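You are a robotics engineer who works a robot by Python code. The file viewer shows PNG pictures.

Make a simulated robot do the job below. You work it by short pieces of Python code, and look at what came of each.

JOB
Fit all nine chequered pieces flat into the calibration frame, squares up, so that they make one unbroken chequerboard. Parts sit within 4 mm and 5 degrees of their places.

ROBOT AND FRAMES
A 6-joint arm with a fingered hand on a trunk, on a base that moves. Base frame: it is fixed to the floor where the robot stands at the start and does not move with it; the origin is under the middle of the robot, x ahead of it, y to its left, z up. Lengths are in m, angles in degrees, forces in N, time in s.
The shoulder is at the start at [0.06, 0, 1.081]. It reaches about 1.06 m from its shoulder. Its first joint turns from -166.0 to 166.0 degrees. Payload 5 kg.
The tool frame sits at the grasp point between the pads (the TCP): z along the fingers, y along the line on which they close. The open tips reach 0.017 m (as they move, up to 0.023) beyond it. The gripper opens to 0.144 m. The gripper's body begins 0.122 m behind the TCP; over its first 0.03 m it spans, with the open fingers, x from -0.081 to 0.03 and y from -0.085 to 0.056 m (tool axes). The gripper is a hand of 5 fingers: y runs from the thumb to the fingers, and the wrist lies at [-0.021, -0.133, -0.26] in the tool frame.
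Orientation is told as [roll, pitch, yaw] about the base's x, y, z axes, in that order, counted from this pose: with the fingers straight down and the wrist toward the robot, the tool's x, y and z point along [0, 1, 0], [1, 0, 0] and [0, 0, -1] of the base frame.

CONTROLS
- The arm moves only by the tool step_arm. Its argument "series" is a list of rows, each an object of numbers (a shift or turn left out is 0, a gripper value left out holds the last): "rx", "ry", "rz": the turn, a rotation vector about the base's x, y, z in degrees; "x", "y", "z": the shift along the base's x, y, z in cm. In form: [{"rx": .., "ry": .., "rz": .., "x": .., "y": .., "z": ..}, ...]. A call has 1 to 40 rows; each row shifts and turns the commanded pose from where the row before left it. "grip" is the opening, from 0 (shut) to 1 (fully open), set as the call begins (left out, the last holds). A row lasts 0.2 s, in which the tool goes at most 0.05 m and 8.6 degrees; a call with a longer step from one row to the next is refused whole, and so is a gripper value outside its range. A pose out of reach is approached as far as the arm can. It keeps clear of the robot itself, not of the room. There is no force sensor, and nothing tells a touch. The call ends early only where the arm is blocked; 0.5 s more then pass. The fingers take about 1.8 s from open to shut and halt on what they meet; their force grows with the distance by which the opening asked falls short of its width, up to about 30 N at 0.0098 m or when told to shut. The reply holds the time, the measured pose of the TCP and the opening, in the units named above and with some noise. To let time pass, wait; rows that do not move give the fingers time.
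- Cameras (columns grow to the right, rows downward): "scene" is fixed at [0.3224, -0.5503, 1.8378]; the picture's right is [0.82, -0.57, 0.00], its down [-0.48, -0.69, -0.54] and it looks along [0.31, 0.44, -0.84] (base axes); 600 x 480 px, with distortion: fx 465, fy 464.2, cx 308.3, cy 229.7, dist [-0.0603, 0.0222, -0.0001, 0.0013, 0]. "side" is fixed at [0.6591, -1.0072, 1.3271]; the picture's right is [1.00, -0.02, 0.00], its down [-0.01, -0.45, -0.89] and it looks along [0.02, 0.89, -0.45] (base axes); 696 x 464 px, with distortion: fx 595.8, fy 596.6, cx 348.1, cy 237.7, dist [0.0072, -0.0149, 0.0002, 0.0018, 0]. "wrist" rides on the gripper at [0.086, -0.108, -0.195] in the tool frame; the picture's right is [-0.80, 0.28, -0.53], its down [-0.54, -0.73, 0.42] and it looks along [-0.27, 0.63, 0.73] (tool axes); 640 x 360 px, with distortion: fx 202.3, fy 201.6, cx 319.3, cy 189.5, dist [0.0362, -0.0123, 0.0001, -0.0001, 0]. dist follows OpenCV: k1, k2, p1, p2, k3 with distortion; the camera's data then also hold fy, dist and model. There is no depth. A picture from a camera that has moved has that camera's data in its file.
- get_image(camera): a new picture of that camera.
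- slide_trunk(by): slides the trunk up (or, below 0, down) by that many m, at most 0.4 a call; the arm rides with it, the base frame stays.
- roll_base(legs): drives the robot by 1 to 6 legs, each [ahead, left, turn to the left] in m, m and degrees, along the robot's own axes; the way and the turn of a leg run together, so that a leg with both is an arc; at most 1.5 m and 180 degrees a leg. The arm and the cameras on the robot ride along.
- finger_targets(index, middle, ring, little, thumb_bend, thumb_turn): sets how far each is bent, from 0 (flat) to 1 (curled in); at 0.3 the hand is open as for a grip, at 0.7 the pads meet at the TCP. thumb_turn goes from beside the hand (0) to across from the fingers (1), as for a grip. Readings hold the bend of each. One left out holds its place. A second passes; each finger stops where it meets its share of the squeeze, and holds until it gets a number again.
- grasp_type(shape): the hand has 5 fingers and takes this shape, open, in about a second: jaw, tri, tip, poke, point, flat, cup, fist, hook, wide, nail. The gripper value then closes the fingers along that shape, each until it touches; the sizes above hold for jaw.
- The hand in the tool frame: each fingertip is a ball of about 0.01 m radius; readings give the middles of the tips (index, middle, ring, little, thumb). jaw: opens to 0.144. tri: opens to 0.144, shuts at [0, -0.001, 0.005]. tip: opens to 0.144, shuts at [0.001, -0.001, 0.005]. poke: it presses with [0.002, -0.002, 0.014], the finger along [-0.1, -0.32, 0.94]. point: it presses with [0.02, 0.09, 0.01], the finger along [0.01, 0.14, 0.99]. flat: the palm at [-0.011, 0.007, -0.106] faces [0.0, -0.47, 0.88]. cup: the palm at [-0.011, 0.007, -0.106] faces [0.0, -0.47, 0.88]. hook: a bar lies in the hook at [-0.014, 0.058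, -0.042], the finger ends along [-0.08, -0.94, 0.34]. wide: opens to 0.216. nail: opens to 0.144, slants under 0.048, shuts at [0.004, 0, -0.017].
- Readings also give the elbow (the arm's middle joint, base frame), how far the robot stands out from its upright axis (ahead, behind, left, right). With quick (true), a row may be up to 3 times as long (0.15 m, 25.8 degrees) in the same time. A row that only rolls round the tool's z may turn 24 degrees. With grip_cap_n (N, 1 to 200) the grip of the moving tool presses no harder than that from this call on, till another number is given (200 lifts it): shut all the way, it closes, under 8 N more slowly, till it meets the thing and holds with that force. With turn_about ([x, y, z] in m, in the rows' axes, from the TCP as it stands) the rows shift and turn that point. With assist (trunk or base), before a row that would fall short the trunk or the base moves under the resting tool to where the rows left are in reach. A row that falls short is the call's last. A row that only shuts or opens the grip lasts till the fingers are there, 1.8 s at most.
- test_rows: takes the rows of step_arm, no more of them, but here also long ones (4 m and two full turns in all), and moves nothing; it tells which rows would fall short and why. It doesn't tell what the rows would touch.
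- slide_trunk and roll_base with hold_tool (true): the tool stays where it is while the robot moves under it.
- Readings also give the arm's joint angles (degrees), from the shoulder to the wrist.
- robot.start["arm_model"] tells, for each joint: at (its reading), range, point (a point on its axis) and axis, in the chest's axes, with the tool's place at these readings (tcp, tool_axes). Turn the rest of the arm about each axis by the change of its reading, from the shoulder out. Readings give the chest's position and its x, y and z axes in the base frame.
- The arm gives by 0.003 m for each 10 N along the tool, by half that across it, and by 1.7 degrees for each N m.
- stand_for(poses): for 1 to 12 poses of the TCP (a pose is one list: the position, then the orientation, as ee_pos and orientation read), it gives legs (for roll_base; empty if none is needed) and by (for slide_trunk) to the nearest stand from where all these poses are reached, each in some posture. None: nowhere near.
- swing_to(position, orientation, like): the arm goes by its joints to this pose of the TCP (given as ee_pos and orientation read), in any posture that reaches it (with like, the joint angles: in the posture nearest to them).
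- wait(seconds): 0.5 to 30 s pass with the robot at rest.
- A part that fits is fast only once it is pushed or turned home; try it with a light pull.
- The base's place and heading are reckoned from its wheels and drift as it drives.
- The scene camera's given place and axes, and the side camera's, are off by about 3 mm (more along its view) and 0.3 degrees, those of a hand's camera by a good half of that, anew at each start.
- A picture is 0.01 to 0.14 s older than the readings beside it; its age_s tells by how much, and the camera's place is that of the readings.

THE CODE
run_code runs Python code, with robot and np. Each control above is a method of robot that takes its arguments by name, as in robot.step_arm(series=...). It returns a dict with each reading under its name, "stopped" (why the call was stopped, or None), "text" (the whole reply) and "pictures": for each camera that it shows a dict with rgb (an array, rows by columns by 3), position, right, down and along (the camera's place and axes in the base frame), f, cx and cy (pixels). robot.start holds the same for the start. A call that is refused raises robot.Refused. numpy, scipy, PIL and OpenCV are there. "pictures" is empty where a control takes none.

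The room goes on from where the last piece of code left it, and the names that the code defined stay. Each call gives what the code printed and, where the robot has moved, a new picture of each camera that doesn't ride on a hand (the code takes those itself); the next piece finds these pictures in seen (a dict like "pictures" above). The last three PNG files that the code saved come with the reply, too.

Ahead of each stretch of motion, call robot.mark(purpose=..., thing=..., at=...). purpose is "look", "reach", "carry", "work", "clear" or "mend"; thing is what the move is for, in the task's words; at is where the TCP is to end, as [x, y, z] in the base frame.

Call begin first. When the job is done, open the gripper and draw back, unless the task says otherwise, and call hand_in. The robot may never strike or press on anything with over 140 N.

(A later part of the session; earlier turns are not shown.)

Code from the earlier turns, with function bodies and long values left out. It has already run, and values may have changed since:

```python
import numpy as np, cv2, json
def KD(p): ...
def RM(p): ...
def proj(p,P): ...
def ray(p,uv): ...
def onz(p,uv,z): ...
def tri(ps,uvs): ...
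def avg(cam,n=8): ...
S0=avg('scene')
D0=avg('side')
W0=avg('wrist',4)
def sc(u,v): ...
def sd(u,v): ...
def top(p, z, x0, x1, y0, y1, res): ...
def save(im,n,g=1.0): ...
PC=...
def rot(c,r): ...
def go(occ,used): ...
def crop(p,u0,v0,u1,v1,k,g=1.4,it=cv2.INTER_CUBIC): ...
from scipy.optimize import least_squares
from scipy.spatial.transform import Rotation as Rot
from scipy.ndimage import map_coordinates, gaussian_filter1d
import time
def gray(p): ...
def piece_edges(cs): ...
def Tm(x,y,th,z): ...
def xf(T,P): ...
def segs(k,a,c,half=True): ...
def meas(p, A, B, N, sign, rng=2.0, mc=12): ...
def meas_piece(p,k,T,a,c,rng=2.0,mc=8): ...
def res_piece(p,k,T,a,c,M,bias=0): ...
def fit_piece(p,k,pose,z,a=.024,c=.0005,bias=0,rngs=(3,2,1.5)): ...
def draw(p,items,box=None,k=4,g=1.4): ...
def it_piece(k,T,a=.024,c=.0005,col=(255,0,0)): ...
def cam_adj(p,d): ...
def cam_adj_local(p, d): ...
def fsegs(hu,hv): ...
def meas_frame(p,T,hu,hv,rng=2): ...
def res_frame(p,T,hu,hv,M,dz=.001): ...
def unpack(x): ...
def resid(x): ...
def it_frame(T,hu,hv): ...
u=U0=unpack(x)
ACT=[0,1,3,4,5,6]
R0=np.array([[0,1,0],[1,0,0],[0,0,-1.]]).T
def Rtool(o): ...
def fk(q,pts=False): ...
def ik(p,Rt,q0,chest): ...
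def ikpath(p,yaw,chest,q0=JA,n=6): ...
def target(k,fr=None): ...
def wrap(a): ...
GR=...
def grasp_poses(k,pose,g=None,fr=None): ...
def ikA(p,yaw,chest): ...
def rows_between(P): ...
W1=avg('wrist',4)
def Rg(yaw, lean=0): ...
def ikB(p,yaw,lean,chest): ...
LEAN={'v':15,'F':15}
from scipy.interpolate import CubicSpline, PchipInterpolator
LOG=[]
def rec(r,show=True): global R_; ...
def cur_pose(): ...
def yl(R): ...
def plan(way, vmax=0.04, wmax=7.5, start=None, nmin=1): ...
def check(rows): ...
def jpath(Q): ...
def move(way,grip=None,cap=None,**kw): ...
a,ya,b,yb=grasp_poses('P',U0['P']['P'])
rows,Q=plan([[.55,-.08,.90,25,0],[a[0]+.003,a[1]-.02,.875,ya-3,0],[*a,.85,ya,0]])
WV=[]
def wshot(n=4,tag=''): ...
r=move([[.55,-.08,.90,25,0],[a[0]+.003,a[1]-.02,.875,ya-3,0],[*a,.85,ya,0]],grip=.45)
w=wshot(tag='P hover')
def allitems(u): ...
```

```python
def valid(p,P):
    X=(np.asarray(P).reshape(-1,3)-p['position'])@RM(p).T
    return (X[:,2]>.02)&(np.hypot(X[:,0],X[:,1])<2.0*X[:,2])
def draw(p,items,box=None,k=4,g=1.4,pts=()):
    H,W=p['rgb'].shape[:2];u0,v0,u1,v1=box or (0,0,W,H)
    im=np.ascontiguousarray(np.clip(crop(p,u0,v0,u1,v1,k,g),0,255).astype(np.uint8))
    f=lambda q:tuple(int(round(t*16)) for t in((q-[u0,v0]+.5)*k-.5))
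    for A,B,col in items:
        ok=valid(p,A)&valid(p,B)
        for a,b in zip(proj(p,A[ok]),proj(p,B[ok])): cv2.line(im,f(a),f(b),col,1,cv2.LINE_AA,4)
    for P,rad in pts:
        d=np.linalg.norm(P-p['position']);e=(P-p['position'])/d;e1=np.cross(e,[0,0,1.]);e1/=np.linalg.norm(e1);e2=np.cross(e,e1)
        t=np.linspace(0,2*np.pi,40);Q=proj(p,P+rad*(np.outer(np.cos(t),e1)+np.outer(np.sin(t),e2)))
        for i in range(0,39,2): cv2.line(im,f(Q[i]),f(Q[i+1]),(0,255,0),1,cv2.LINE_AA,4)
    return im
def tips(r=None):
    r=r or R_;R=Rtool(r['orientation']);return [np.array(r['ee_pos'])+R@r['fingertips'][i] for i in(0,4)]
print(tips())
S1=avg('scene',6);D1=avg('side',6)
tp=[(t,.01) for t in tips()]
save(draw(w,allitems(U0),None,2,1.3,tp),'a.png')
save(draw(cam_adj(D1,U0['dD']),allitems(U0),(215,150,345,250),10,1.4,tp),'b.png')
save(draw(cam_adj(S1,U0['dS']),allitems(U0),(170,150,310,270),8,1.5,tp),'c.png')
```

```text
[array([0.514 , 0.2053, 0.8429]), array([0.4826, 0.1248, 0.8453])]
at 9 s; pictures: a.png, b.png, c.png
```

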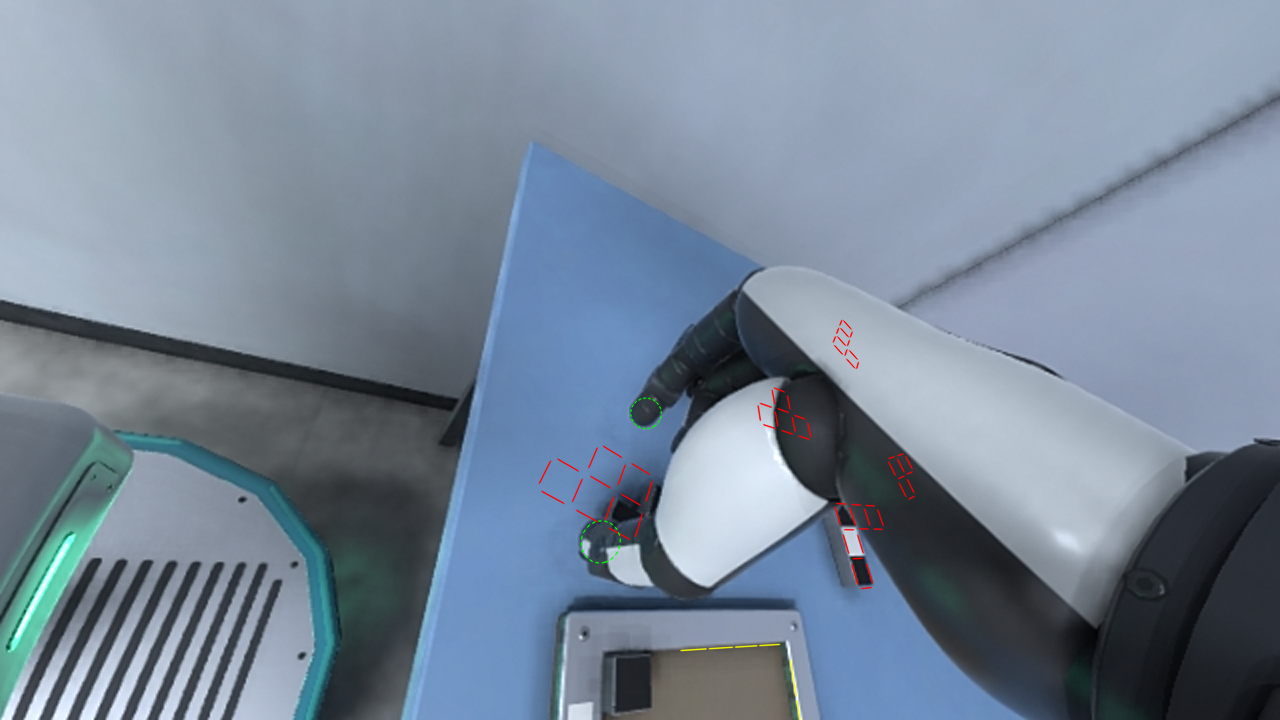

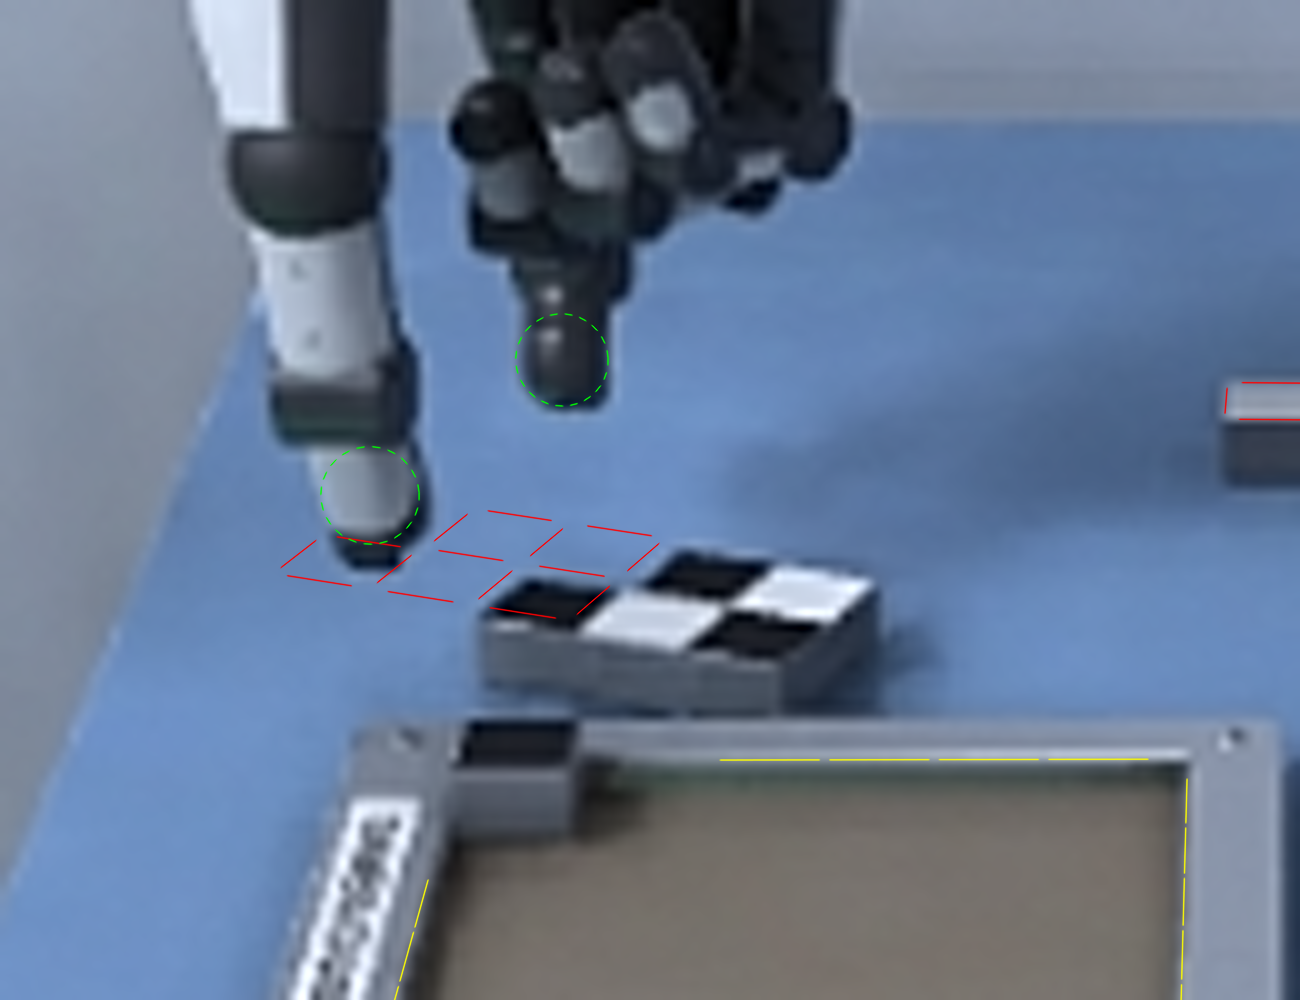

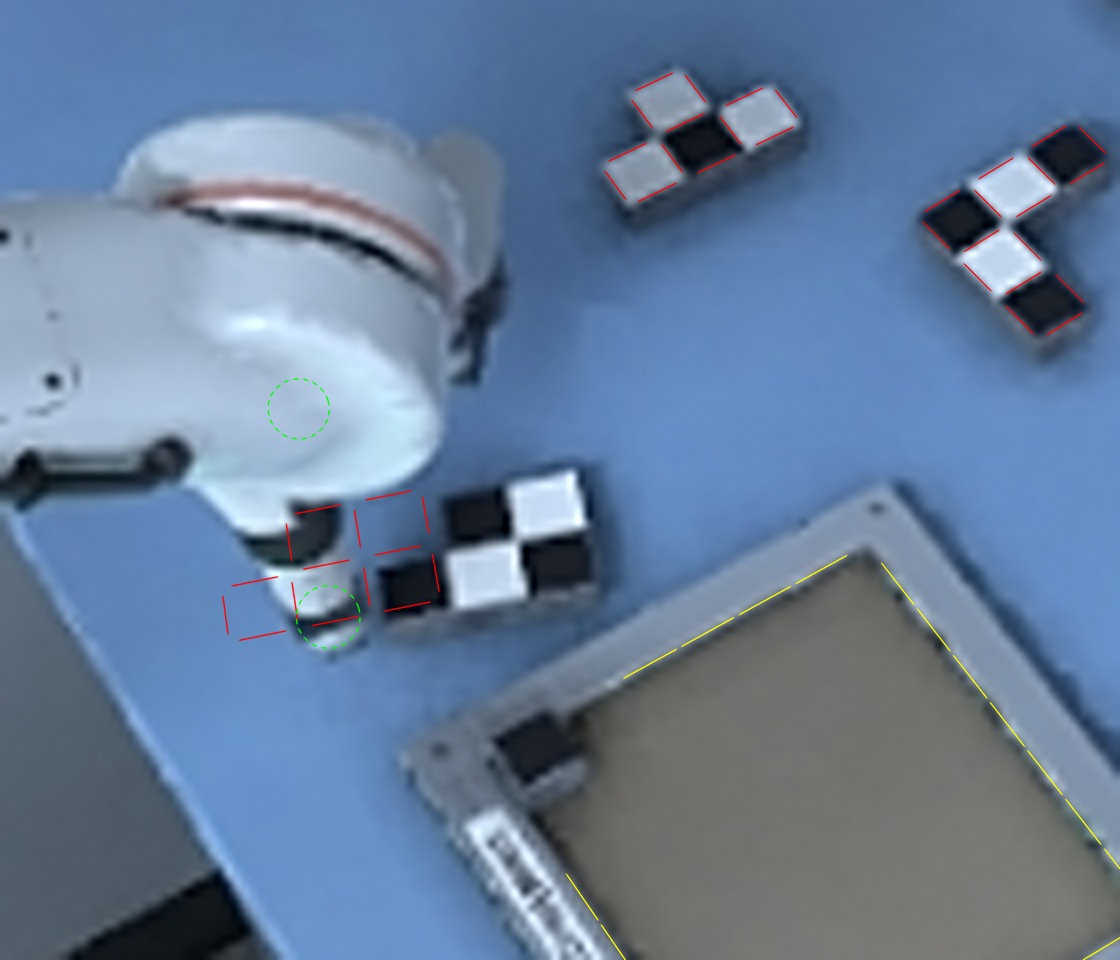

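```python
from scipy.sparse import lil_matrix
A_,C_=.024,.001
HP=np.array([(733,285),(752,262),(792,260),(855,280),(1035,348),(1190,445),(1280,428),(1280,720),(990,720),(898,625),(832,514),(708,602),(668,606),(640,562),(642,510),(654,468),(667,430),(683,383)])/2
def handmask(p):
    if 'mask' in p: return p['mask']
    m=np.zeros((360,640),np.uint8);cv2.fillPoly(m,[HP.round().astype(np.int32)],1)
    ti,th=[proj(p,t) for t in tips(p['read'])]
    I=lambda q:tuple(int(round(t)) for t in q)
    cv2.line(m,I(ti),(345,176),1,21);cv2.line(m,(345,176),(375,155),1,28);cv2.line(m,I(th+[0,2]),I((th+[340,280])/2+[-3,6]),1,29);cv2.line(m,I((th+[340,280])/2),(340,278),1,36)
    p['mask']=m;return m
def vis(p,A,B):
    ok=valid(p,A)&valid(p,B)
    if 'read' in p and p['f']<300:
        m=handmask(p)
        for P in(A,B,(A+B)/2):
            q=np.clip(np.nan_to_num(proj(p,P)),[0,0],[639,359]).round().astype(int);ok&=m[q[:,1],q[:,0]]==0
    return ok
def mpiece(p,k,T,rng=1.5,keep=None):
    A,B,E=segs(k,A_,C_);N=np.c_[E[:,2:4],np.zeros(len(E))]@T[:3,:3].T;Aw,Bw=xf(T,A),xf(T,B)
    ok=vis(p,Aw,Bw)
    if keep is not None: ok&=keep(E)
    if not ok.any(): return None
    q,n,st=meas(p,Aw[ok],Bw[ok],N[ok],1-2*E[ok,5],rng,8)
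    # the colour just inside must be right
    c=proj(p,(Aw[ok]+Bw[ok])/2-N[ok]*.006);g=map_coordinates(gray(p),[c[:,1],c[:,0]],order=1,mode='nearest')
    good=(st>0)&np.where(E[ok,5]>0,g>95,g<60)
    if good.sum()<3: return None
    return dict(m=((A+B)/2)[ok][good],q=q[good],n=n[good],w=np.minimum(st[good]/30,1),s=2*E[ok,5][good]-1,E=E[ok][good])
def rpiece(p,T,M,b=.12): return (((M['q']-proj(p,xf(T,M['m'])))*M['n']).sum(1)-b*M['s'])*M['w']
def fitp(p,k,pose,z,rngs=(3,2,1.5),keep=None):
    x=np.array(pose,float)
    for r in rngs:
        M=mpiece(p,k,Tm(*x,z),r,keep)
        if M is None: return x,None,9
        o=least_squares(lambda v:np.r_[rpiece(p,Tm(*v,z),M),(v-pose)/[.05,.05,50]],x,loss='soft_l1',f_scale=.25,x_scale=[.001,.001,1]);x=o.x
    return x,M,float(np.sqrt((o.fun[:-3]**2).mean()))
def mframe(p,T,hu,hv,rng=1.5):
    A,B,N=fsegs(hu,hv);Aw,Bw=xf(T,A),xf(T,B);ok=vis(p,Aw,Bw)
    if not ok.any(): return None
    q=np.zeros((len(A),2));n=q.copy();st=np.zeros(len(A))
    q[ok],n[ok],st[ok]=meas(p,Aw[ok],Bw[ok],N[ok]@T[:3,:3].T,np.ones(ok.sum()),rng,6)
    return (q,n,st) if (st>0).sum()>1 else None
def rframe(p,T,hu,hv,M,dz):
    return np.nan_to_num(res_frame(p,T,hu,hv,M,dz))[M[2]>0]
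def mball(p,P,r,angs,rng=2):
    # silhouette of a dark ball; angs = picture directions in degrees
    c=proj(p,P);e=(P-p['position']);e/=np.linalg.norm(e);R=RM(p);e1=R[0]-e*(R[0]@e);e1/=np.linalg.norm(e1);e2=np.cross(e,e1)
    t=np.radians(angs);N=np.outer(np.cos(t),e1)+np.outer(np.sin(t),e2);Tn=np.cross(e,N)
    q,n,st=meas(p,P+N*r-Tn*.0006,P+N*r+Tn*.0006,N,np.ones(len(t)),rng,10);ok=st>0
    return dict(P=P,N=N[ok],q=q[ok],n=n[ok])
def rball(p,M,r): return ((M['q']-proj(p,M['P']+M['N']*r))*M['n']).sum(1)
Sa,Da=cam_adj(S1,U0['dS']),cam_adj(D1,U0['dD'])
g0=U0['P']['P']+[.042,-.022,0]
for p in(Sa,Da): print(fitp(p,'P',g0,U0['zt'])[::2])
for p,an in((w,np.arange(30,250,20)),(Da,np.arange(0,200,20)),(WV[0],np.arange(80,200,20))):
    M=mball(p,tips(p.get('read'))[0],.009,an);print(rball(p,M,.009).round(2))
save(draw(w,[],(280,180,350,300),10,1.6,[(tips()[0],.009),(tips()[1],.011)]),'a.png')
im=crop(w,0,0,640,360,2,1.2);im[cv2.resize(handmask(w),None,fx=2,fy=2)>0]*=[1,.6,.6];save(im,'b.png')
```

```text
(array([   0.5162,    0.1395, -112.274 ]), 0.08051919425307365)
(array([   0.5163,    0.1395, -112.007 ]), 0.10854702003945202)
[-0.73 -0.81 -0.65 -0.44 -0.02  0.39  0.68  1.18  1.25  1.31  1.46]
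[ 0.53  0.83  1.7   1.65  0.94  0.94  0.67  0.33  0.03 -0.14]
[-0.74  1.26  1.34  1.47  1.5   1.16]
at 9 s; pictures: a.png, b.png
```

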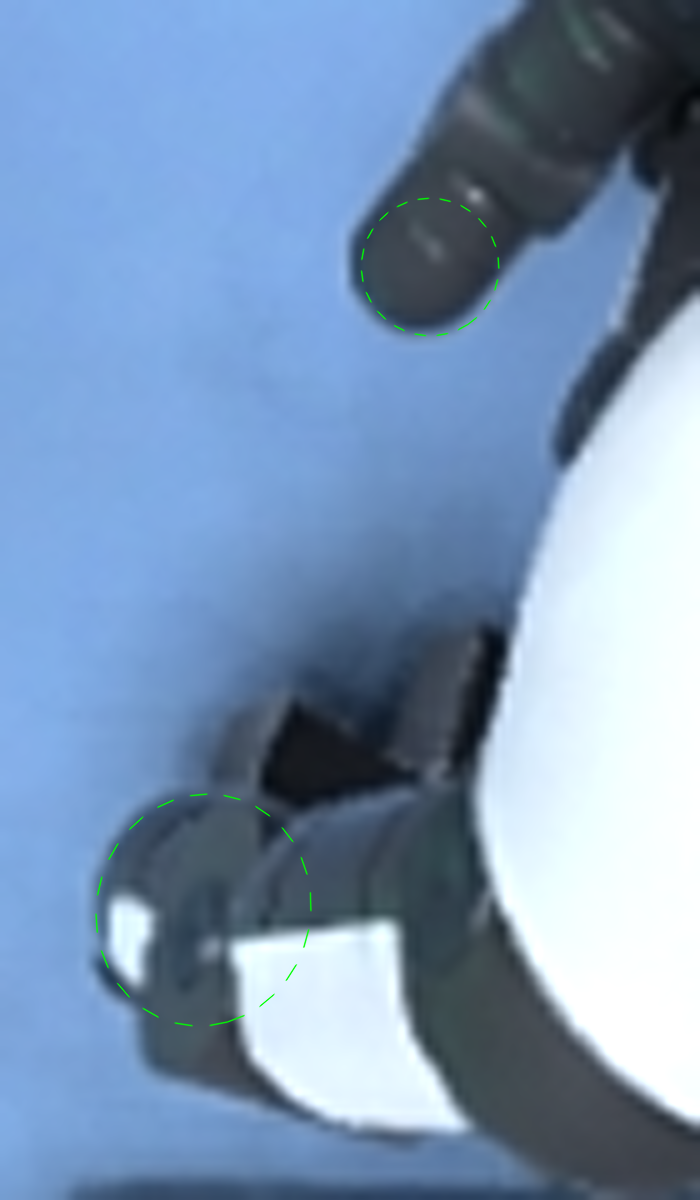

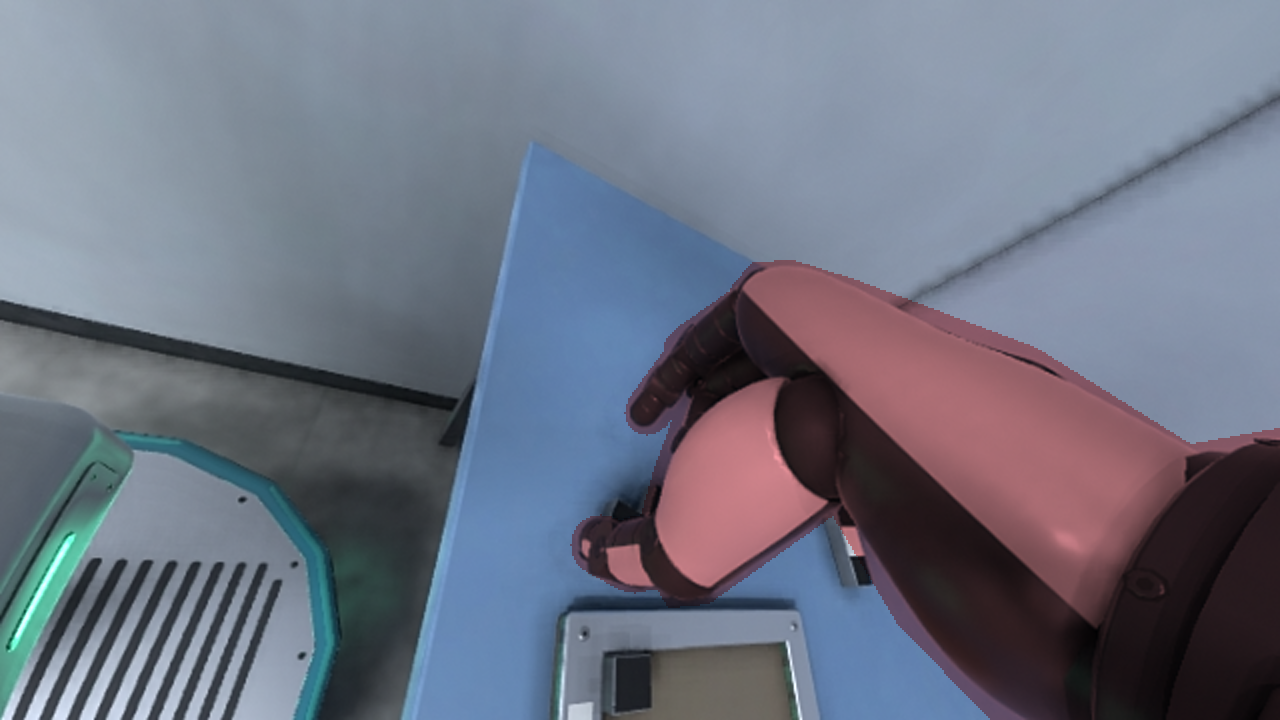

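```python
# global state: dict of named parameter vectors with priors
X={'dS':U0['dS'].copy(),'dD':U0['dD'].copy(),'dW':U0['dW'].copy(),'zt':np.array([U0['zt']]),'zb':np.array([U0['fx'][2]]),'fr':U0['fr'].copy(),'fd':np.array([U0['hu'],U0['hv'],U0['dz']]),'#':np.array([*U0['fx'][:2],U0['fr'][2]]),'rb':np.array([.009])}
for k in PC: X[k+'0']=U0['P'][k].copy()
X['P1']=np.array([.5162,.1395,-112.15])
SC={'dS':[.001]*3+[.1]*3,'dD':[.001]*3+[.1]*3,'dW':[.001]*3+[.1]*3,'zt':[.001],'zb':[.001],'fr':[.001,.001,.1,.001],'fd':[.001]*3,'rb':[.001]}
VIEWS=[]
def zof(o,X): return X['zb'][0] if (o=='#' or o[1]=='f') else X['zt'][0]
def camof(v,X):
    if v['cam']=='W': return cam_adj(cam_adj_local(v['p'],X['dW']),X[v['id']])
    return cam_adj(v['p'],X['d'+v['cam']])
def remeasure(v,rng=1.5):
    c=camof(v,X);gray(v['p']);c['g']=v['p']['g'];v['M']={}
    for o in v['objs']:
        M=mpiece(c,o[0],Tm(*X[o],zof(o,X)),rng,v.get('keep',{}).get(o))
        if M is not None: v['M'][o]=M
    v['Mf']=mframe(c,Tm(*X['fr']),*X['fd'][:2],rng) if v['frame'] else None
    v['Mb']=mball(c,v['ball'][0],.009,v['ball'][1]) if v.get('ball') else None
def addview(p,cam,objs,frame=False,ball=None,sig=1,rng=2,keep=None):
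    v=dict(p=p,cam=cam,objs=objs,frame=frame,ball=ball,sig=sig,id='w%d'%len(VIEWS),keep=keep or {})
    if cam=='W': X[v['id']]=np.zeros(6);SC[v['id']]=[.001]*3+[.1]*3
    remeasure(v,rng);VIEWS.append(v);return v
def vres(v,X):
    c=camof(v,X);r=[np.zeros(0)]
    for o,M in v['M'].items(): r.append(rpiece(c,Tm(*X[o],zof(o,X)),M)/.25)
    if v['Mf'] is not None: r.append(rframe(c,Tm(*X['fr']),*X['fd'][:2],v['Mf'],X['fd'][2])/.45)
    if v['Mb'] is not None and len(v['Mb']['q']): r.append(rball(c,v['Mb'],X['rb'][0])/.7)
    if v['cam']=='W': r.append(X[v['id']]/(np.array([.0003]*3+[.06]*3)*v['sig']))
    return np.concatenate(r)
def vdeps(v):
    d=['dW',v['id']] if v['cam']=='W' else ['d'+v['cam']]
    return set(d+list(v['M'])+['zt','zb']+(['fr','fd'] if v['Mf'] is not None else [])+(['rb'] if v['Mb'] is not None else []))
def prior(X):
    return np.concatenate([X['dS']/([.003]*3+[.25]*3),X['dD']/([.003]*3+[.25]*3),X['dW']/([.002]*3+[.2]*3),[(X['fd'][2]-.001)/.001,(X['rb'][0]-.009)/.001]])
def BA(iters=4,show=True):
    global COV,IDX
    ks=list(X);IDX={};n=0
    for k in ks: IDX[k]=n;n+=len(X[k])
    sc_=np.concatenate([SC.get(k,[.001,.001,.5]) for k in ks])
    for it in range(iters):
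        H=np.eye(n)*1e-4;g=np.zeros(n);cost=0
        for fn,deps,rob in [(lambda Z,v=v:vres(v,Z),vdeps(v),True) for v in VIEWS]+[(prior,{'dS','dD','dW','fd','rb'},False)]:
            r0=fn(X);J=[];ix=[]
            for k in deps:
                for i in range(len(X[k])):
                    Z=dict(X);Z[k]=X[k].copy();Z[k][i]+=sc_[IDX[k]+i]*1e-3;J.append((fn(Z)-r0)/1e-3);ix.append(IDX[k]+i)
            J=np.array(J).T;wt=1/(1+(r0/2)**2) if rob else np.ones(len(r0))
            H[np.ix_(ix,ix)]+=J.T@(J*wt[:,None]);g[ix]+=J.T@(wt*r0);cost+=(wt*r0**2).sum()
        d=-np.linalg.solve(H,g)*sc_
        for k in ks: X[k]=X[k]+d[IDX[k]:IDX[k]+len(X[k])]
    COV=np.sqrt(np.diag(np.linalg.inv(H)))*sc_
    if show:
        print('cost',round(cost,1))
        for k in ('dS','dD','dW','zt','zb','fr','fd','#','rb'): print(k,X[k],'+-',COV[IDX[k]:IDX[k]+len(X[k])])
def vreport(n=99):
    for v in VIEWS[-n:]:
        r=vres(v,X);print(v['id'],v['cam'],v['p'].get('tag',''),len(r),'rms',np.sqrt((r**2).mean()).round(2),{o:len(M['q']) for o,M in v['M'].items()},X.get(v['id'],''))
T0=[k+'0' for k in PC]
W0['read']=LOG[0]
addview(S0,'S',T0+['#'],True);addview(D0,'D',[o for o in T0 if o!='F0']+['#'],True)
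addview(W0,'W',['Y0','U0','F0','V0','P0','#'],True,sig=3)
addview(WV[0],'W',['Y0','U0','F0'],True)
addview(WV[1],'W',['#','P1'],True,ball=(tips()[0],np.arange(40,230,20)))
addview(S1,'S',['P1']);addview(D1,'D',['P1'],ball=(tips()[0],np.array([0,15,100,120,140,160,180])))
t0=time.time();BA(show=False)
for v in VIEWS: remeasure(v)
BA();vreport();print(time.time()-t0,X['P1'])
```

```text
cost 150.5
dS [-0.002   0.0025  0.0007 -0.0733  0.0709  0.2777] +- [0.0017 0.0016 0.0015 0.082  0.0806 0.0709]
dD [-0.0015 -0.0016  0.0008 -0.0407 -0.1764 -0.0941] +- [0.0015 0.001  0.0012 0.0318 0.0309 0.0691]
dW [ 0.0007 -0.0003 -0.001  -0.1288  0.1267  0.1263] +- [0.0006 0.0006 0.0008 0.0724 0.0788 0.0693]
zt [0.8159] +- [0.0009]
zb [0.8208] +- [0.001]
fr [  0.5766  -0.0125 -90.5427   0.8107] +- [0.0005 0.0005 0.1766 0.0011]
fd [0.0851 0.0729 0.0009] +- [0.0003 0.0002 0.0006]
# [  0.5178   0.0604 -90.6367] +- [0.0005 0.0005 1.1862]
rb [0.0094] +- [0.0004]
w0 S  290 rms 0.42 {'L0': 26, 'v0': 20, 'V0': 32, 'T0': 26, 'P0': 30, 'U0': 32, 'F0': 32, 'Y0': 32, 'N0': 31, '#': 7} 
w1 D  257 rms 0.46 {'L0': 25, 'v0': 20, 'V0': 32, 'T0': 26, 'P0': 30, 'U0': 32, 'Y0': 32, 'N0': 30, '#': 8} 
w2 W  185 rms 0.42 {'Y0': 32, 'U0': 32, 'F0': 29, 'V0': 32, 'P0': 24, '#': 8} [-0.0006 -0.0004  0.0006  0.0854 -0.0328  0.022 ]
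w3 W stand 117 rms 0.37 {'Y0': 32, 'U0': 32, 'F0': 30} [ 0.0002  0.0001  0.     -0.0239 -0.0094 -0.0001]
w4 W P hover 32 rms 0.24 {'#': 8, 'P1': 3} [-0.     -0.0001 -0.0001 -0.0088  0.0136 -0.0225]
w5 S  30 rms 0.32 {'P1': 30} 
w6 D  37 rms 0.41 {'P1': 30} 
6.965933322906494 [   0.5158    0.1395 -112.2503]
at 9 s; pictures: none, as the robot has not moved
```

```python
cw=camof(VIEWS[4],X)
print('outer edge',onz(cw,[(310,305.5),(340,305.3),(390,305)],X['fr'][3]-.001))
FRc=X['fr'].copy()
GR['P']=((4.5,.9),2,-90)
a,ya,b,yb=grasp_poses('P',X['P1']);print(a,ya,b,yb)
print('thumb',a-.0372*np.array([np.cos(np.radians(ya)),np.sin(np.radians(ya))]))
robot.mark(purpose='reach',thing='chequered piece (P shape)',at=[float(a[0]),float(a[1]),.818])
r=move([[*a,.839,ya,0]],grip=.355,vmax=.03)
w=wshot(tag='P hover2')
v=addview(w,'W',['#','P1'],True,ball=(tips()[0],np.arange(40,230,20)))
print(fitp(camof(v,X),'P',X['P1'],X['zt'][0])[::2],X['P1'])
def items(objs): return [it_piece(o[0],Tm(*X[o],zof(o,X)),c=.001) for o in objs]+[it_frame(Tm(*X['fr']),*X['fd'][:2])]
def tp(): return list(zip(tips(),(.0094,.011)))
save(draw(camof(v,X),items(['P1','#']),(220,160,400,360),5,1.5,tp()),'a.png')
```

```text
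outer edge [[0.5161 0.0922 0.8097]
 [0.5596 0.0915 0.8097]
 [0.651  0.0904 0.8097]]
[0.5448 0.1406] 67.7497171772352 [ 0.5379 -0.0481] -90.5426999549147
thumb [0.5307 0.1062]
t 10.3 pos [0.5442, 0.1388, 0.8382] ori [0.3, 0.2, 68.0] w 0.0518 tips [-0.0003, 0.0344, 0.0058] [0.0006, -0.0371, 0.0038] q [-1.2, -3.4, 0.0, 127.5, 30.6, 58.6, -111.2] chest [0.0744, 0.0003, 0.9409] stop None
(array([   0.5141,    0.14  , -112.1452]), 0.09495498042962672) [   0.5158    0.1395 -112.2503]
at 10 s; pictures: scene, side, a.png
```

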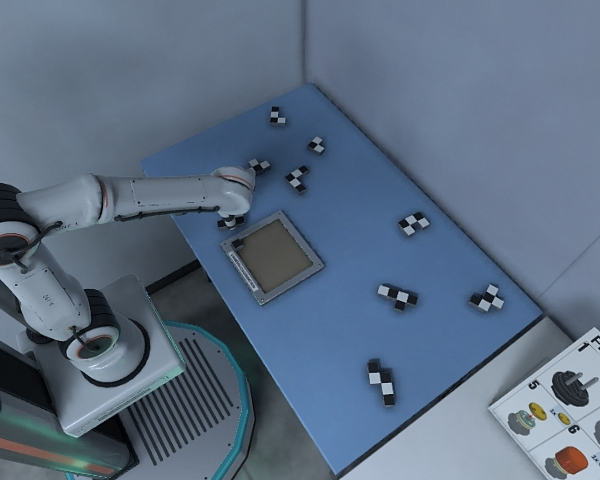

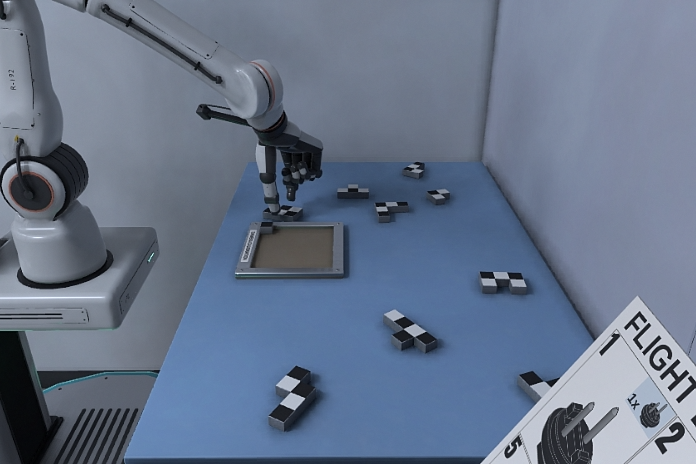

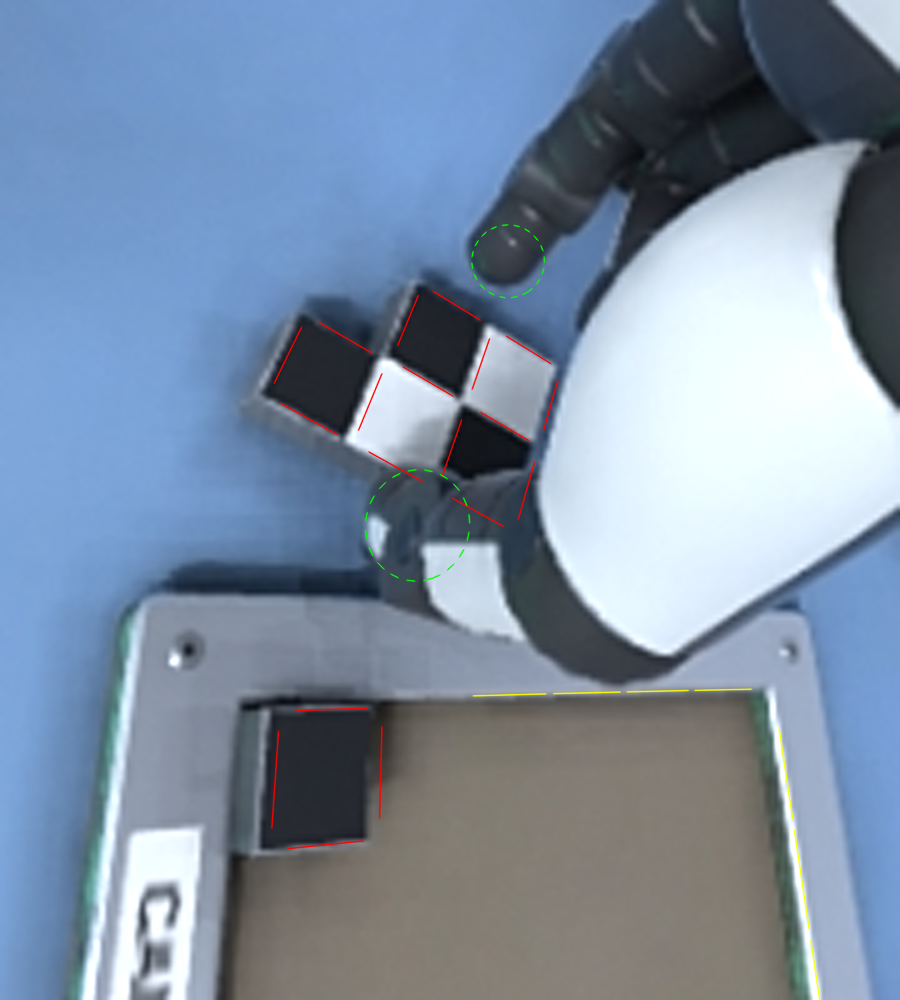

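```python
def camtool(p,r):
    R=Rtool(r['orientation']);return (p['position']-r['ee_pos'])@R,RM(p)@R
for p in [W0]+WV: print(p.get('tag'),p['age_s'],round(p['sd'],2),camtool(p,p['read'])[0],camtool(p,p['read'])[1][2])
r=rec(robot.wait(seconds=.5))
w2=wshot(tag='P hover2 settled')
print(w['position'],w2['position'],w['along'],w2['along'],w2['age_s'],w2['sd'],camtool(w2,r)[0])
c=cam_adj_local(w2,X['dW'])
print(fitp(c,'P',X['P1'],X['zt'][0])[::2],fitp(c,'#',X['#'],X['zb'][0])[::2],X['P1'],X['#'])
save(draw(c,items(['P1','#']),(220,160,400,360),5,1.5,tp()),'a.png')
```

```text
None 0.097 1.96 [ 0.0854 -0.1101 -0.1951] [-0.267   0.6244  0.7341]
stand 0.094 4.91 [ 0.0856 -0.11   -0.1951] [-0.2653  0.6252  0.734 ]
P hover 0.102 3.93 [ 0.0847 -0.1099 -0.1949] [-0.2638  0.6288  0.7314]
P hover2 0.085 4.16 [ 0.088  -0.1093 -0.1953] [-0.2672  0.6282  0.7307]
t 10.8 pos [0.5443, 0.1388, 0.8382] ori [0.3, 0.2, 68.0] w 0.0518 tips [-0.0003, 0.0344, 0.0058] [0.0006, -0.0371, 0.0038] q [-1.2, -3.4, 0.0, 127.5, 30.6, 58.6, -111.2] chest [0.0745, 0.0003, 0.9409] stop None
[0.4229 0.0707 1.0343] [0.423  0.0707 1.0343] [ 0.4786  0.4814 -0.7343] [ 0.4784  0.4813 -0.7345] 0.094 2.3320968 [ 0.088  -0.1093 -0.1953]
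(array([   0.5143,    0.14  , -112.1069]), 0.10221213452029868) (array([  0.5157,   0.0604, -91.1922]), 0.14512412730198462) [   0.5158    0.1395 -112.2503] [  0.5178   0.0604 -90.6367]
at 11 s; pictures: scene, side, a.png
```

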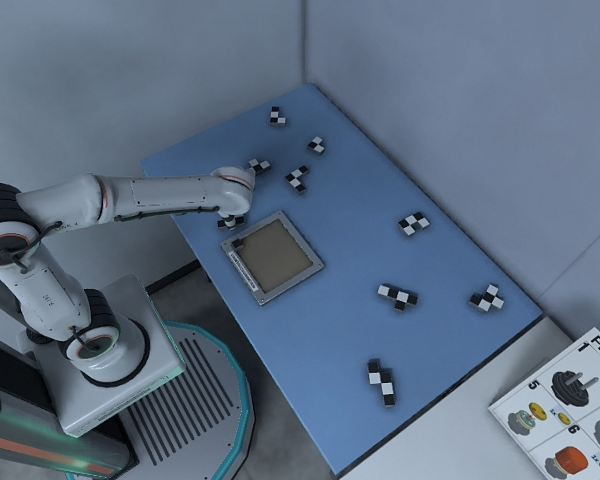

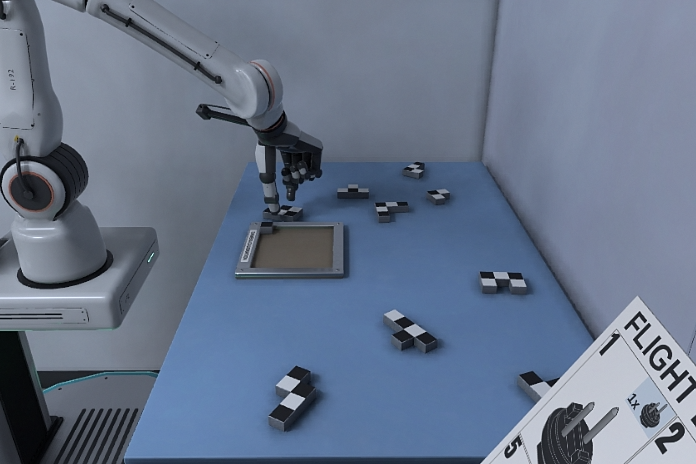

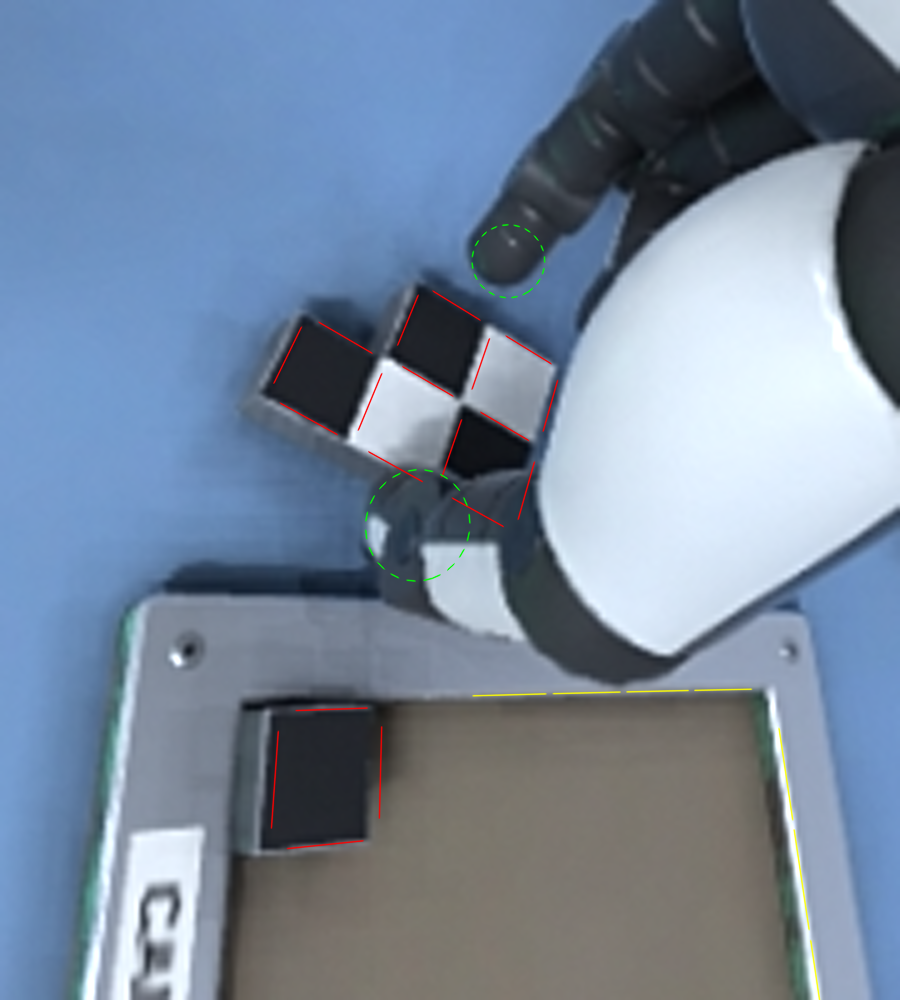

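```python
for p in [W0,W1]+WV:
    r=p['read'];o=r['orientation']
    Ra=Rot.from_euler('XYZ',o,degrees=True).as_matrix()@R0
    q=np.array(r['joint angles']);pf,Rf=fk(q);ca=np.array(r['chest axes']).T;pf=ca@pf+r['chest position'];Rf=ca@Rf
    print(p.get('tag'),'alt',(p['position']-r['ee_pos'])@Ra,(RM(p)@Ra)[2],'| fk',(p['position']-pf)@Rf,(RM(p)@Rf)[2],'| ee-fk',np.array(r['ee_pos'])-pf)
Rct=RM(W0)@Rtool(LOG[0]['orientation']);tct=camtool(W0,LOG[0])[0]
def tool_from_cam(p):
    R=RM(p).T@Rct;return p['position']-R@tct,R
for p in WV:
    t,R=tool_from_cam(p);print(p['tag'],t,Rot.from_matrix(R@R0.T).as_euler('xyz',degrees=True),p['read']['ee_pos'],p['read']['orientation'])
    P=t+R@p['read']['fingertips'][0]
    M=mball(p,P,.0094,np.arange(40,230,20),3);print('   ',rball(p,M,.0094).round(1))
print(R_['text'])
```

```text
None alt [ 0.0854 -0.1101 -0.1951] [-0.267   0.6244  0.7341] | fk [ 0.085  -0.1094 -0.1948] [-0.2668  0.6254  0.7332] | ee-fk [ 0.001  -0.0004 -0.0001]
None alt [ 0.0858 -0.1102 -0.1953] [-0.2685  0.6245  0.7334] | fk [ 0.0854 -0.1095 -0.195 ] [-0.2683  0.6255  0.7326] | ee-fk [ 0.001  -0.0004 -0.0001]
stand alt [ 0.0856 -0.11   -0.1951] [-0.2653  0.6252  0.734 ] | fk [ 0.0845 -0.111  -0.1952] [-0.2662  0.6262  0.7328] | ee-fk [-0.0007 -0.0013  0.0003]
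P hover alt [ 0.0862 -0.1093 -0.1945] [-0.2694  0.6268  0.7312] | fk [ 0.0851 -0.1092 -0.1944] [-0.2663  0.6269  0.7322] | ee-fk [ 0.0002  0.0001 -0.0006]
P hover2 alt [ 0.088  -0.1079 -0.196 ] [-0.2672  0.623   0.7352] | fk [ 0.086  -0.11   -0.1952] [-0.2668  0.6268  0.7321] | ee-fk [ 0.0014 -0.0017 -0.0003]
P hover2 settled alt [ 0.088  -0.1079 -0.196 ] [-0.2671  0.6229  0.7353] | fk [ 0.086  -0.11   -0.1952] [-0.2666  0.6267  0.7322] | ee-fk [ 0.0014 -0.0017 -0.0003]
stand [ 0.4468 -0.3474  0.8828] [ 0.107  -0.1523 -0.0766] [0.4465, -0.348, 0.8829] [0.0, -0.1, -0.1]
    [ 0.4  1.5  1.4  1.3  1.2  1.   0.6  0.  -0.6]
P hover [0.499  0.1675 0.8495] [-0.0248  0.1237 69.1992] [0.4984, 0.1661, 0.8493] [-0.1, 0.4, 69.0]
    [-0.8 -0.4  0.1  0.5  1.1  1.3  1.6  1.3  1.   0.7]
P hover2 [0.5425 0.1415 0.8389] [ 0.352  -0.1268 67.9122] [0.5442, 0.1388, 0.8382] [0.3, 0.2, 68.0]
    [-0.9 -0.7 -0.4  0.   0.4  0.6  0.8  1.   1.   0.7]
P hover2 settled [0.5425 0.1415 0.8389] [ 0.3581 -0.116  67.921 ] [0.5443, 0.1388, 0.8382] [0.3, 0.2, 68.0]
    [-0.9 -0.7 -0.3  0.   0.4  0.6  0.8  1.   1.   0.7]
time: 10.8
ee_pos: [0.5443, 0.1388, 0.8382]
orientation: [0.3, 0.2, 68.0]
width: 0.0518
shape: tip
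bend: [0.55, 0.93, 0.95, 0.96, 0.55, 1.0]
fingertips: [[-0.0003, 0.0344, 0.0058], [-0.0129, -0.0059, -0.0675], [-0.0349, -0.009, -0.078], [-0.0513, -0.0114, -0.0881], [0.0006, -0.0371, 0.0038]]
joint angles: [-1.2, -3.4, 0.0, 127.5, 30.6, 58.6, -111.2]
elbow: [0.1527, 0.0017, 1.2956]
trunk travel left (down, up): [-0.35, 0.24]
robot x, y, heading: [0.074, -0.0035, 0.3]
stands out: [0.564, 0.319, 0.319, 0.319]
chest position: [0.0745, 0.0003, 0.9409]
chest axes: [[1.0, -0.0007, -0.0005], [0.0007, 1.0, -0.0006], [0.0005, 0.0006, 1.0]]
at 11 s; pictures: none, as the robot has not moved
```

```python
ps=[W0,W1]+WV[:3]
Rct=Rot.from_matrix([RM(p)@Rtool(p['read']['orientation']) for p in ps]).mean().as_matrix();tct=np.array([.0854,-.1098,-.195])
def toolof(v,X):
    t,R=v['T0'];d=X[v['id']];return t+d[:3],Rot.from_rotvec(np.radians(d[3:])).as_matrix()@R
def cam_at(p,t,R,dW):
    q=dict(p);q['position']=t+R@tct;q['right'],q['down'],q['along']=Rct@R.T;q=cam_adj_local(q,dW);q['tool']=(t,R);return q
def camof(v,X):
    if v['cam']=='W': return cam_at(v['p'],*toolof(v,X),X['dW'])
    return cam_adj(v['p'],X['d'+v['cam']])
def tipsv(v,X):
    t,R=toolof(v,X);return [t+R@v['p']['read']['fingertips'][i] for i in(0,4)]
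def handmask(p):
    m=np.zeros((360,640),np.uint8);cv2.fillPoly(m,[HP.round().astype(np.int32)],1)
    t,R=p.get('tool') or tool_from_cam(p)
    ti,th=[proj(p,t+R@p['read']['fingertips'][i]) for i in(0,4)]
    I=lambda q:tuple(int(round(t)) for t in q)
    cv2.line(m,I(ti),(345,176),1,20);cv2.line(m,(345,176),(375,155),1,28);cv2.line(m,I(th+[0,2]),I((th+[340,280])/2+[-3,6]),1,29);cv2.line(m,I((th+[340,280])/2),(340,278),1,36)
    return m
def ballP(v,X): return tipsv(v if v['cam']=='W' else v['with'],X)[0]
def remeasure(v,rng=1.5):
    gray(v['p'])
    if 'spl' not in v['p']:
        from scipy.ndimage import spline_filter;v['p']['spl']=spline_filter(v['p']['g'],3)
    c=camof(v,X);v['M']={}
    for o in v['objs']:
        M=mpiece(c,o[0],Tm(*X[o],zof(o,X)),rng,v.get('keep',{}).get(o))
        if M is not None: v['M'][o]=M
    v['Mf']=mframe(c,Tm(*X['fr']),*X['fd'][:2],rng) if v['frame'] else None
    v['Mb']=mball(c,ballP(v,X),.009,v['ball']) if v.get('ball') is not None else None
def addview(p,cam,objs,frame=False,ball=None,sig=1,rng=2.5,keep=None,withv=None,add=True):
    global NV
    NV+=1;v=dict(p=p,cam=cam,objs=objs,frame=frame,ball=ball,sig=sig,id='w%d'%NV,keep=keep or {});v['with']=withv
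    if cam=='W':
        v['T0']=tool_from_cam(p);X[v['id']]=np.zeros(6);SC[v['id']]=[.001]*3+[.1]*3
        if add:
            for rg in(rng+1,rng,1.5):
                remeasure(v,rg);localize(v)
    remeasure(v,1.5)
    if add: VIEWS.append(v)
    return v
def vres(v,X):
    c=camof(v,X);r=[np.zeros(0)]
    for o,M in v['M'].items(): r.append(rpiece(c,Tm(*X[o],zof(o,X)),M)/.2)
    if v['Mf'] is not None: r.append(rframe(c,Tm(*X['fr']),*X['fd'][:2],v['Mf'],X['fd'][2])/.45)
    if v['Mb'] is not None and len(v['Mb']['q']): r.append(rball(c,dict(v['Mb'],P=ballP(v,X)),X['rb'][0])/.5)
    if v['cam']=='W':
        t,R=toolof(v,X);rd=v['p']['read']
        r.append(X[v['id']]/(np.array([.0012]*3+[.2]*3)*v['sig']))
        r.append((t-rd['ee_pos'])/(.0012*v['sig']));r.append(np.degrees(Rot.from_matrix(R@Rtool(rd['orientation']).T).as_rotvec())/(.25*v['sig']))
    return np.concatenate(r)
def localize(v):
    def f(d):
        Z=dict(X);Z[v['id']]=d;return vres(v,Z)
    X[v['id']]=least_squares(f,X[v['id']],x_scale=SC[v['id']],loss='cauchy',f_scale=2).x
def vdeps(v):
    d=['dW',v['id']] if v['cam']=='W' else ['d'+v['cam']]
    if v['with'] is not None: d.append(v['with']['id'])
    return set(d+list(v['M'])+['zt','zb']+(['fr','fd'] if v['Mf'] is not None else [])+(['rb'] if v['Mb'] is not None else []))
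for k in [k for k in X if k[0]=='w']: del X[k]
VIEWS=[];NV=0;BW=np.arange(40,230,20)
addview(S0,'S',T0+['#'],True);addview(D0,'D',[o for o in T0 if o!='F0']+['#'],True)
addview(W0,'W',['Y0','U0','F0','V0','P0','#'],True,sig=1.3)
addview(WV[0],'W',['Y0','U0','F0'],True)
v1=addview(WV[1],'W',['#','P1'],True,ball=BW)
addview(S1,'S',['P1']);addview(D1,'D',['P1'],ball=np.array([0,15,100,120,140,160,180]),withv=v1)
v2=addview(w2,'W',['#','P1'],True,ball=BW)
D2=avg('side',6);addview(D2,'D',[],ball=np.array([0,15,100,120,140,160,180]),withv=v2)
BA(show=False)
for v in VIEWS: remeasure(v)
BA();vreport();print(X['P1']);print(toolof(v2,X)[0],tipsv(v2,X))
def tpv(v): return list(zip(tipsv(v,X),(X['rb'][0],.011)))
save(draw(camof(v2,X),items(['P1','#']),(220,160,400,360),5,1.5,tpv(v2)),'a.png')
save(draw(camof(VIEWS[-1],X),items(['P1','#']),(245,165,325,245),12,1.5,tpv(v2)),'b.png')
```

```text
cost 232.1
dS [-0.002   0.0024  0.0013 -0.0951  0.0621  0.3228] +- [0.0015 0.0015 0.0013 0.0745 0.0736 0.0789]
dD [-0.0008 -0.002   0.0013 -0.0482 -0.1745 -0.041 ] +- [0.0015 0.0009 0.001  0.0289 0.0265 0.0788]
dW [ 0.001  -0.0001 -0.0014 -0.1016  0.0613  0.0557] +- [0.0005 0.0006 0.0007 0.1062 0.1024 0.1   ]
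zt [0.8162] +- [0.0007]
zb [0.8212] +- [0.0008]
fr [  0.5764  -0.0129 -90.4744   0.8112] +- [0.0006 0.0006 0.1779 0.0009]
fd [0.085  0.0728 0.0009] +- [0.0003 0.0002 0.0006]
# [  0.5172   0.0599 -90.7031] +- [0.0006 0.0006 0.7479]
rb [0.0094] +- [0.0002]
w1 S  289 rms 0.52 {'L0': 26, 'v0': 20, 'V0': 32, 'T0': 26, 'P0': 30, 'U0': 32, 'F0': 31, 'Y0': 32, 'N0': 31, '#': 7} 
w2 D  257 rms 0.57 {'L0': 25, 'v0': 20, 'V0': 32, 'T0': 26, 'P0': 30, 'U0': 32, 'Y0': 32, 'N0': 30, '#': 8} 
w3 W  191 rms 0.51 {'Y0': 32, 'U0': 32, 'F0': 29, 'V0': 32, 'P0': 24, '#': 8} [-0.0001 -0.0007  0.0005  0.079  -0.071  -0.0095]
w4 W stand 123 rms 0.44 {'Y0': 32, 'U0': 32, 'F0': 30} [ 0.0007 -0.0002  0.     -0.0693 -0.043  -0.065 ]
w5 W P hover 35 rms 0.38 {'#': 8} [-0.0005 -0.0004 -0.0003 -0.0761  0.0052 -0.0767]
w6 S  30 rms 0.45 {'P1': 30} 
w7 D  37 rms 0.5 {'P1': 30} 
w8 W P hover2 settled 50 rms 0.59 {'#': 7, 'P1': 18} [ 0.0015 -0.0002 -0.0004 -0.1156  0.0427  0.0413]
w9 D  7 rms 0.58 {} 
[   0.5155    0.1392 -112.1068]
[0.5439 0.1404 0.8384] [array([0.557 , 0.1722, 0.8325]), array([0.5294, 0.1063, 0.8347])]
at 11 s; pictures: a.png, b.png
```

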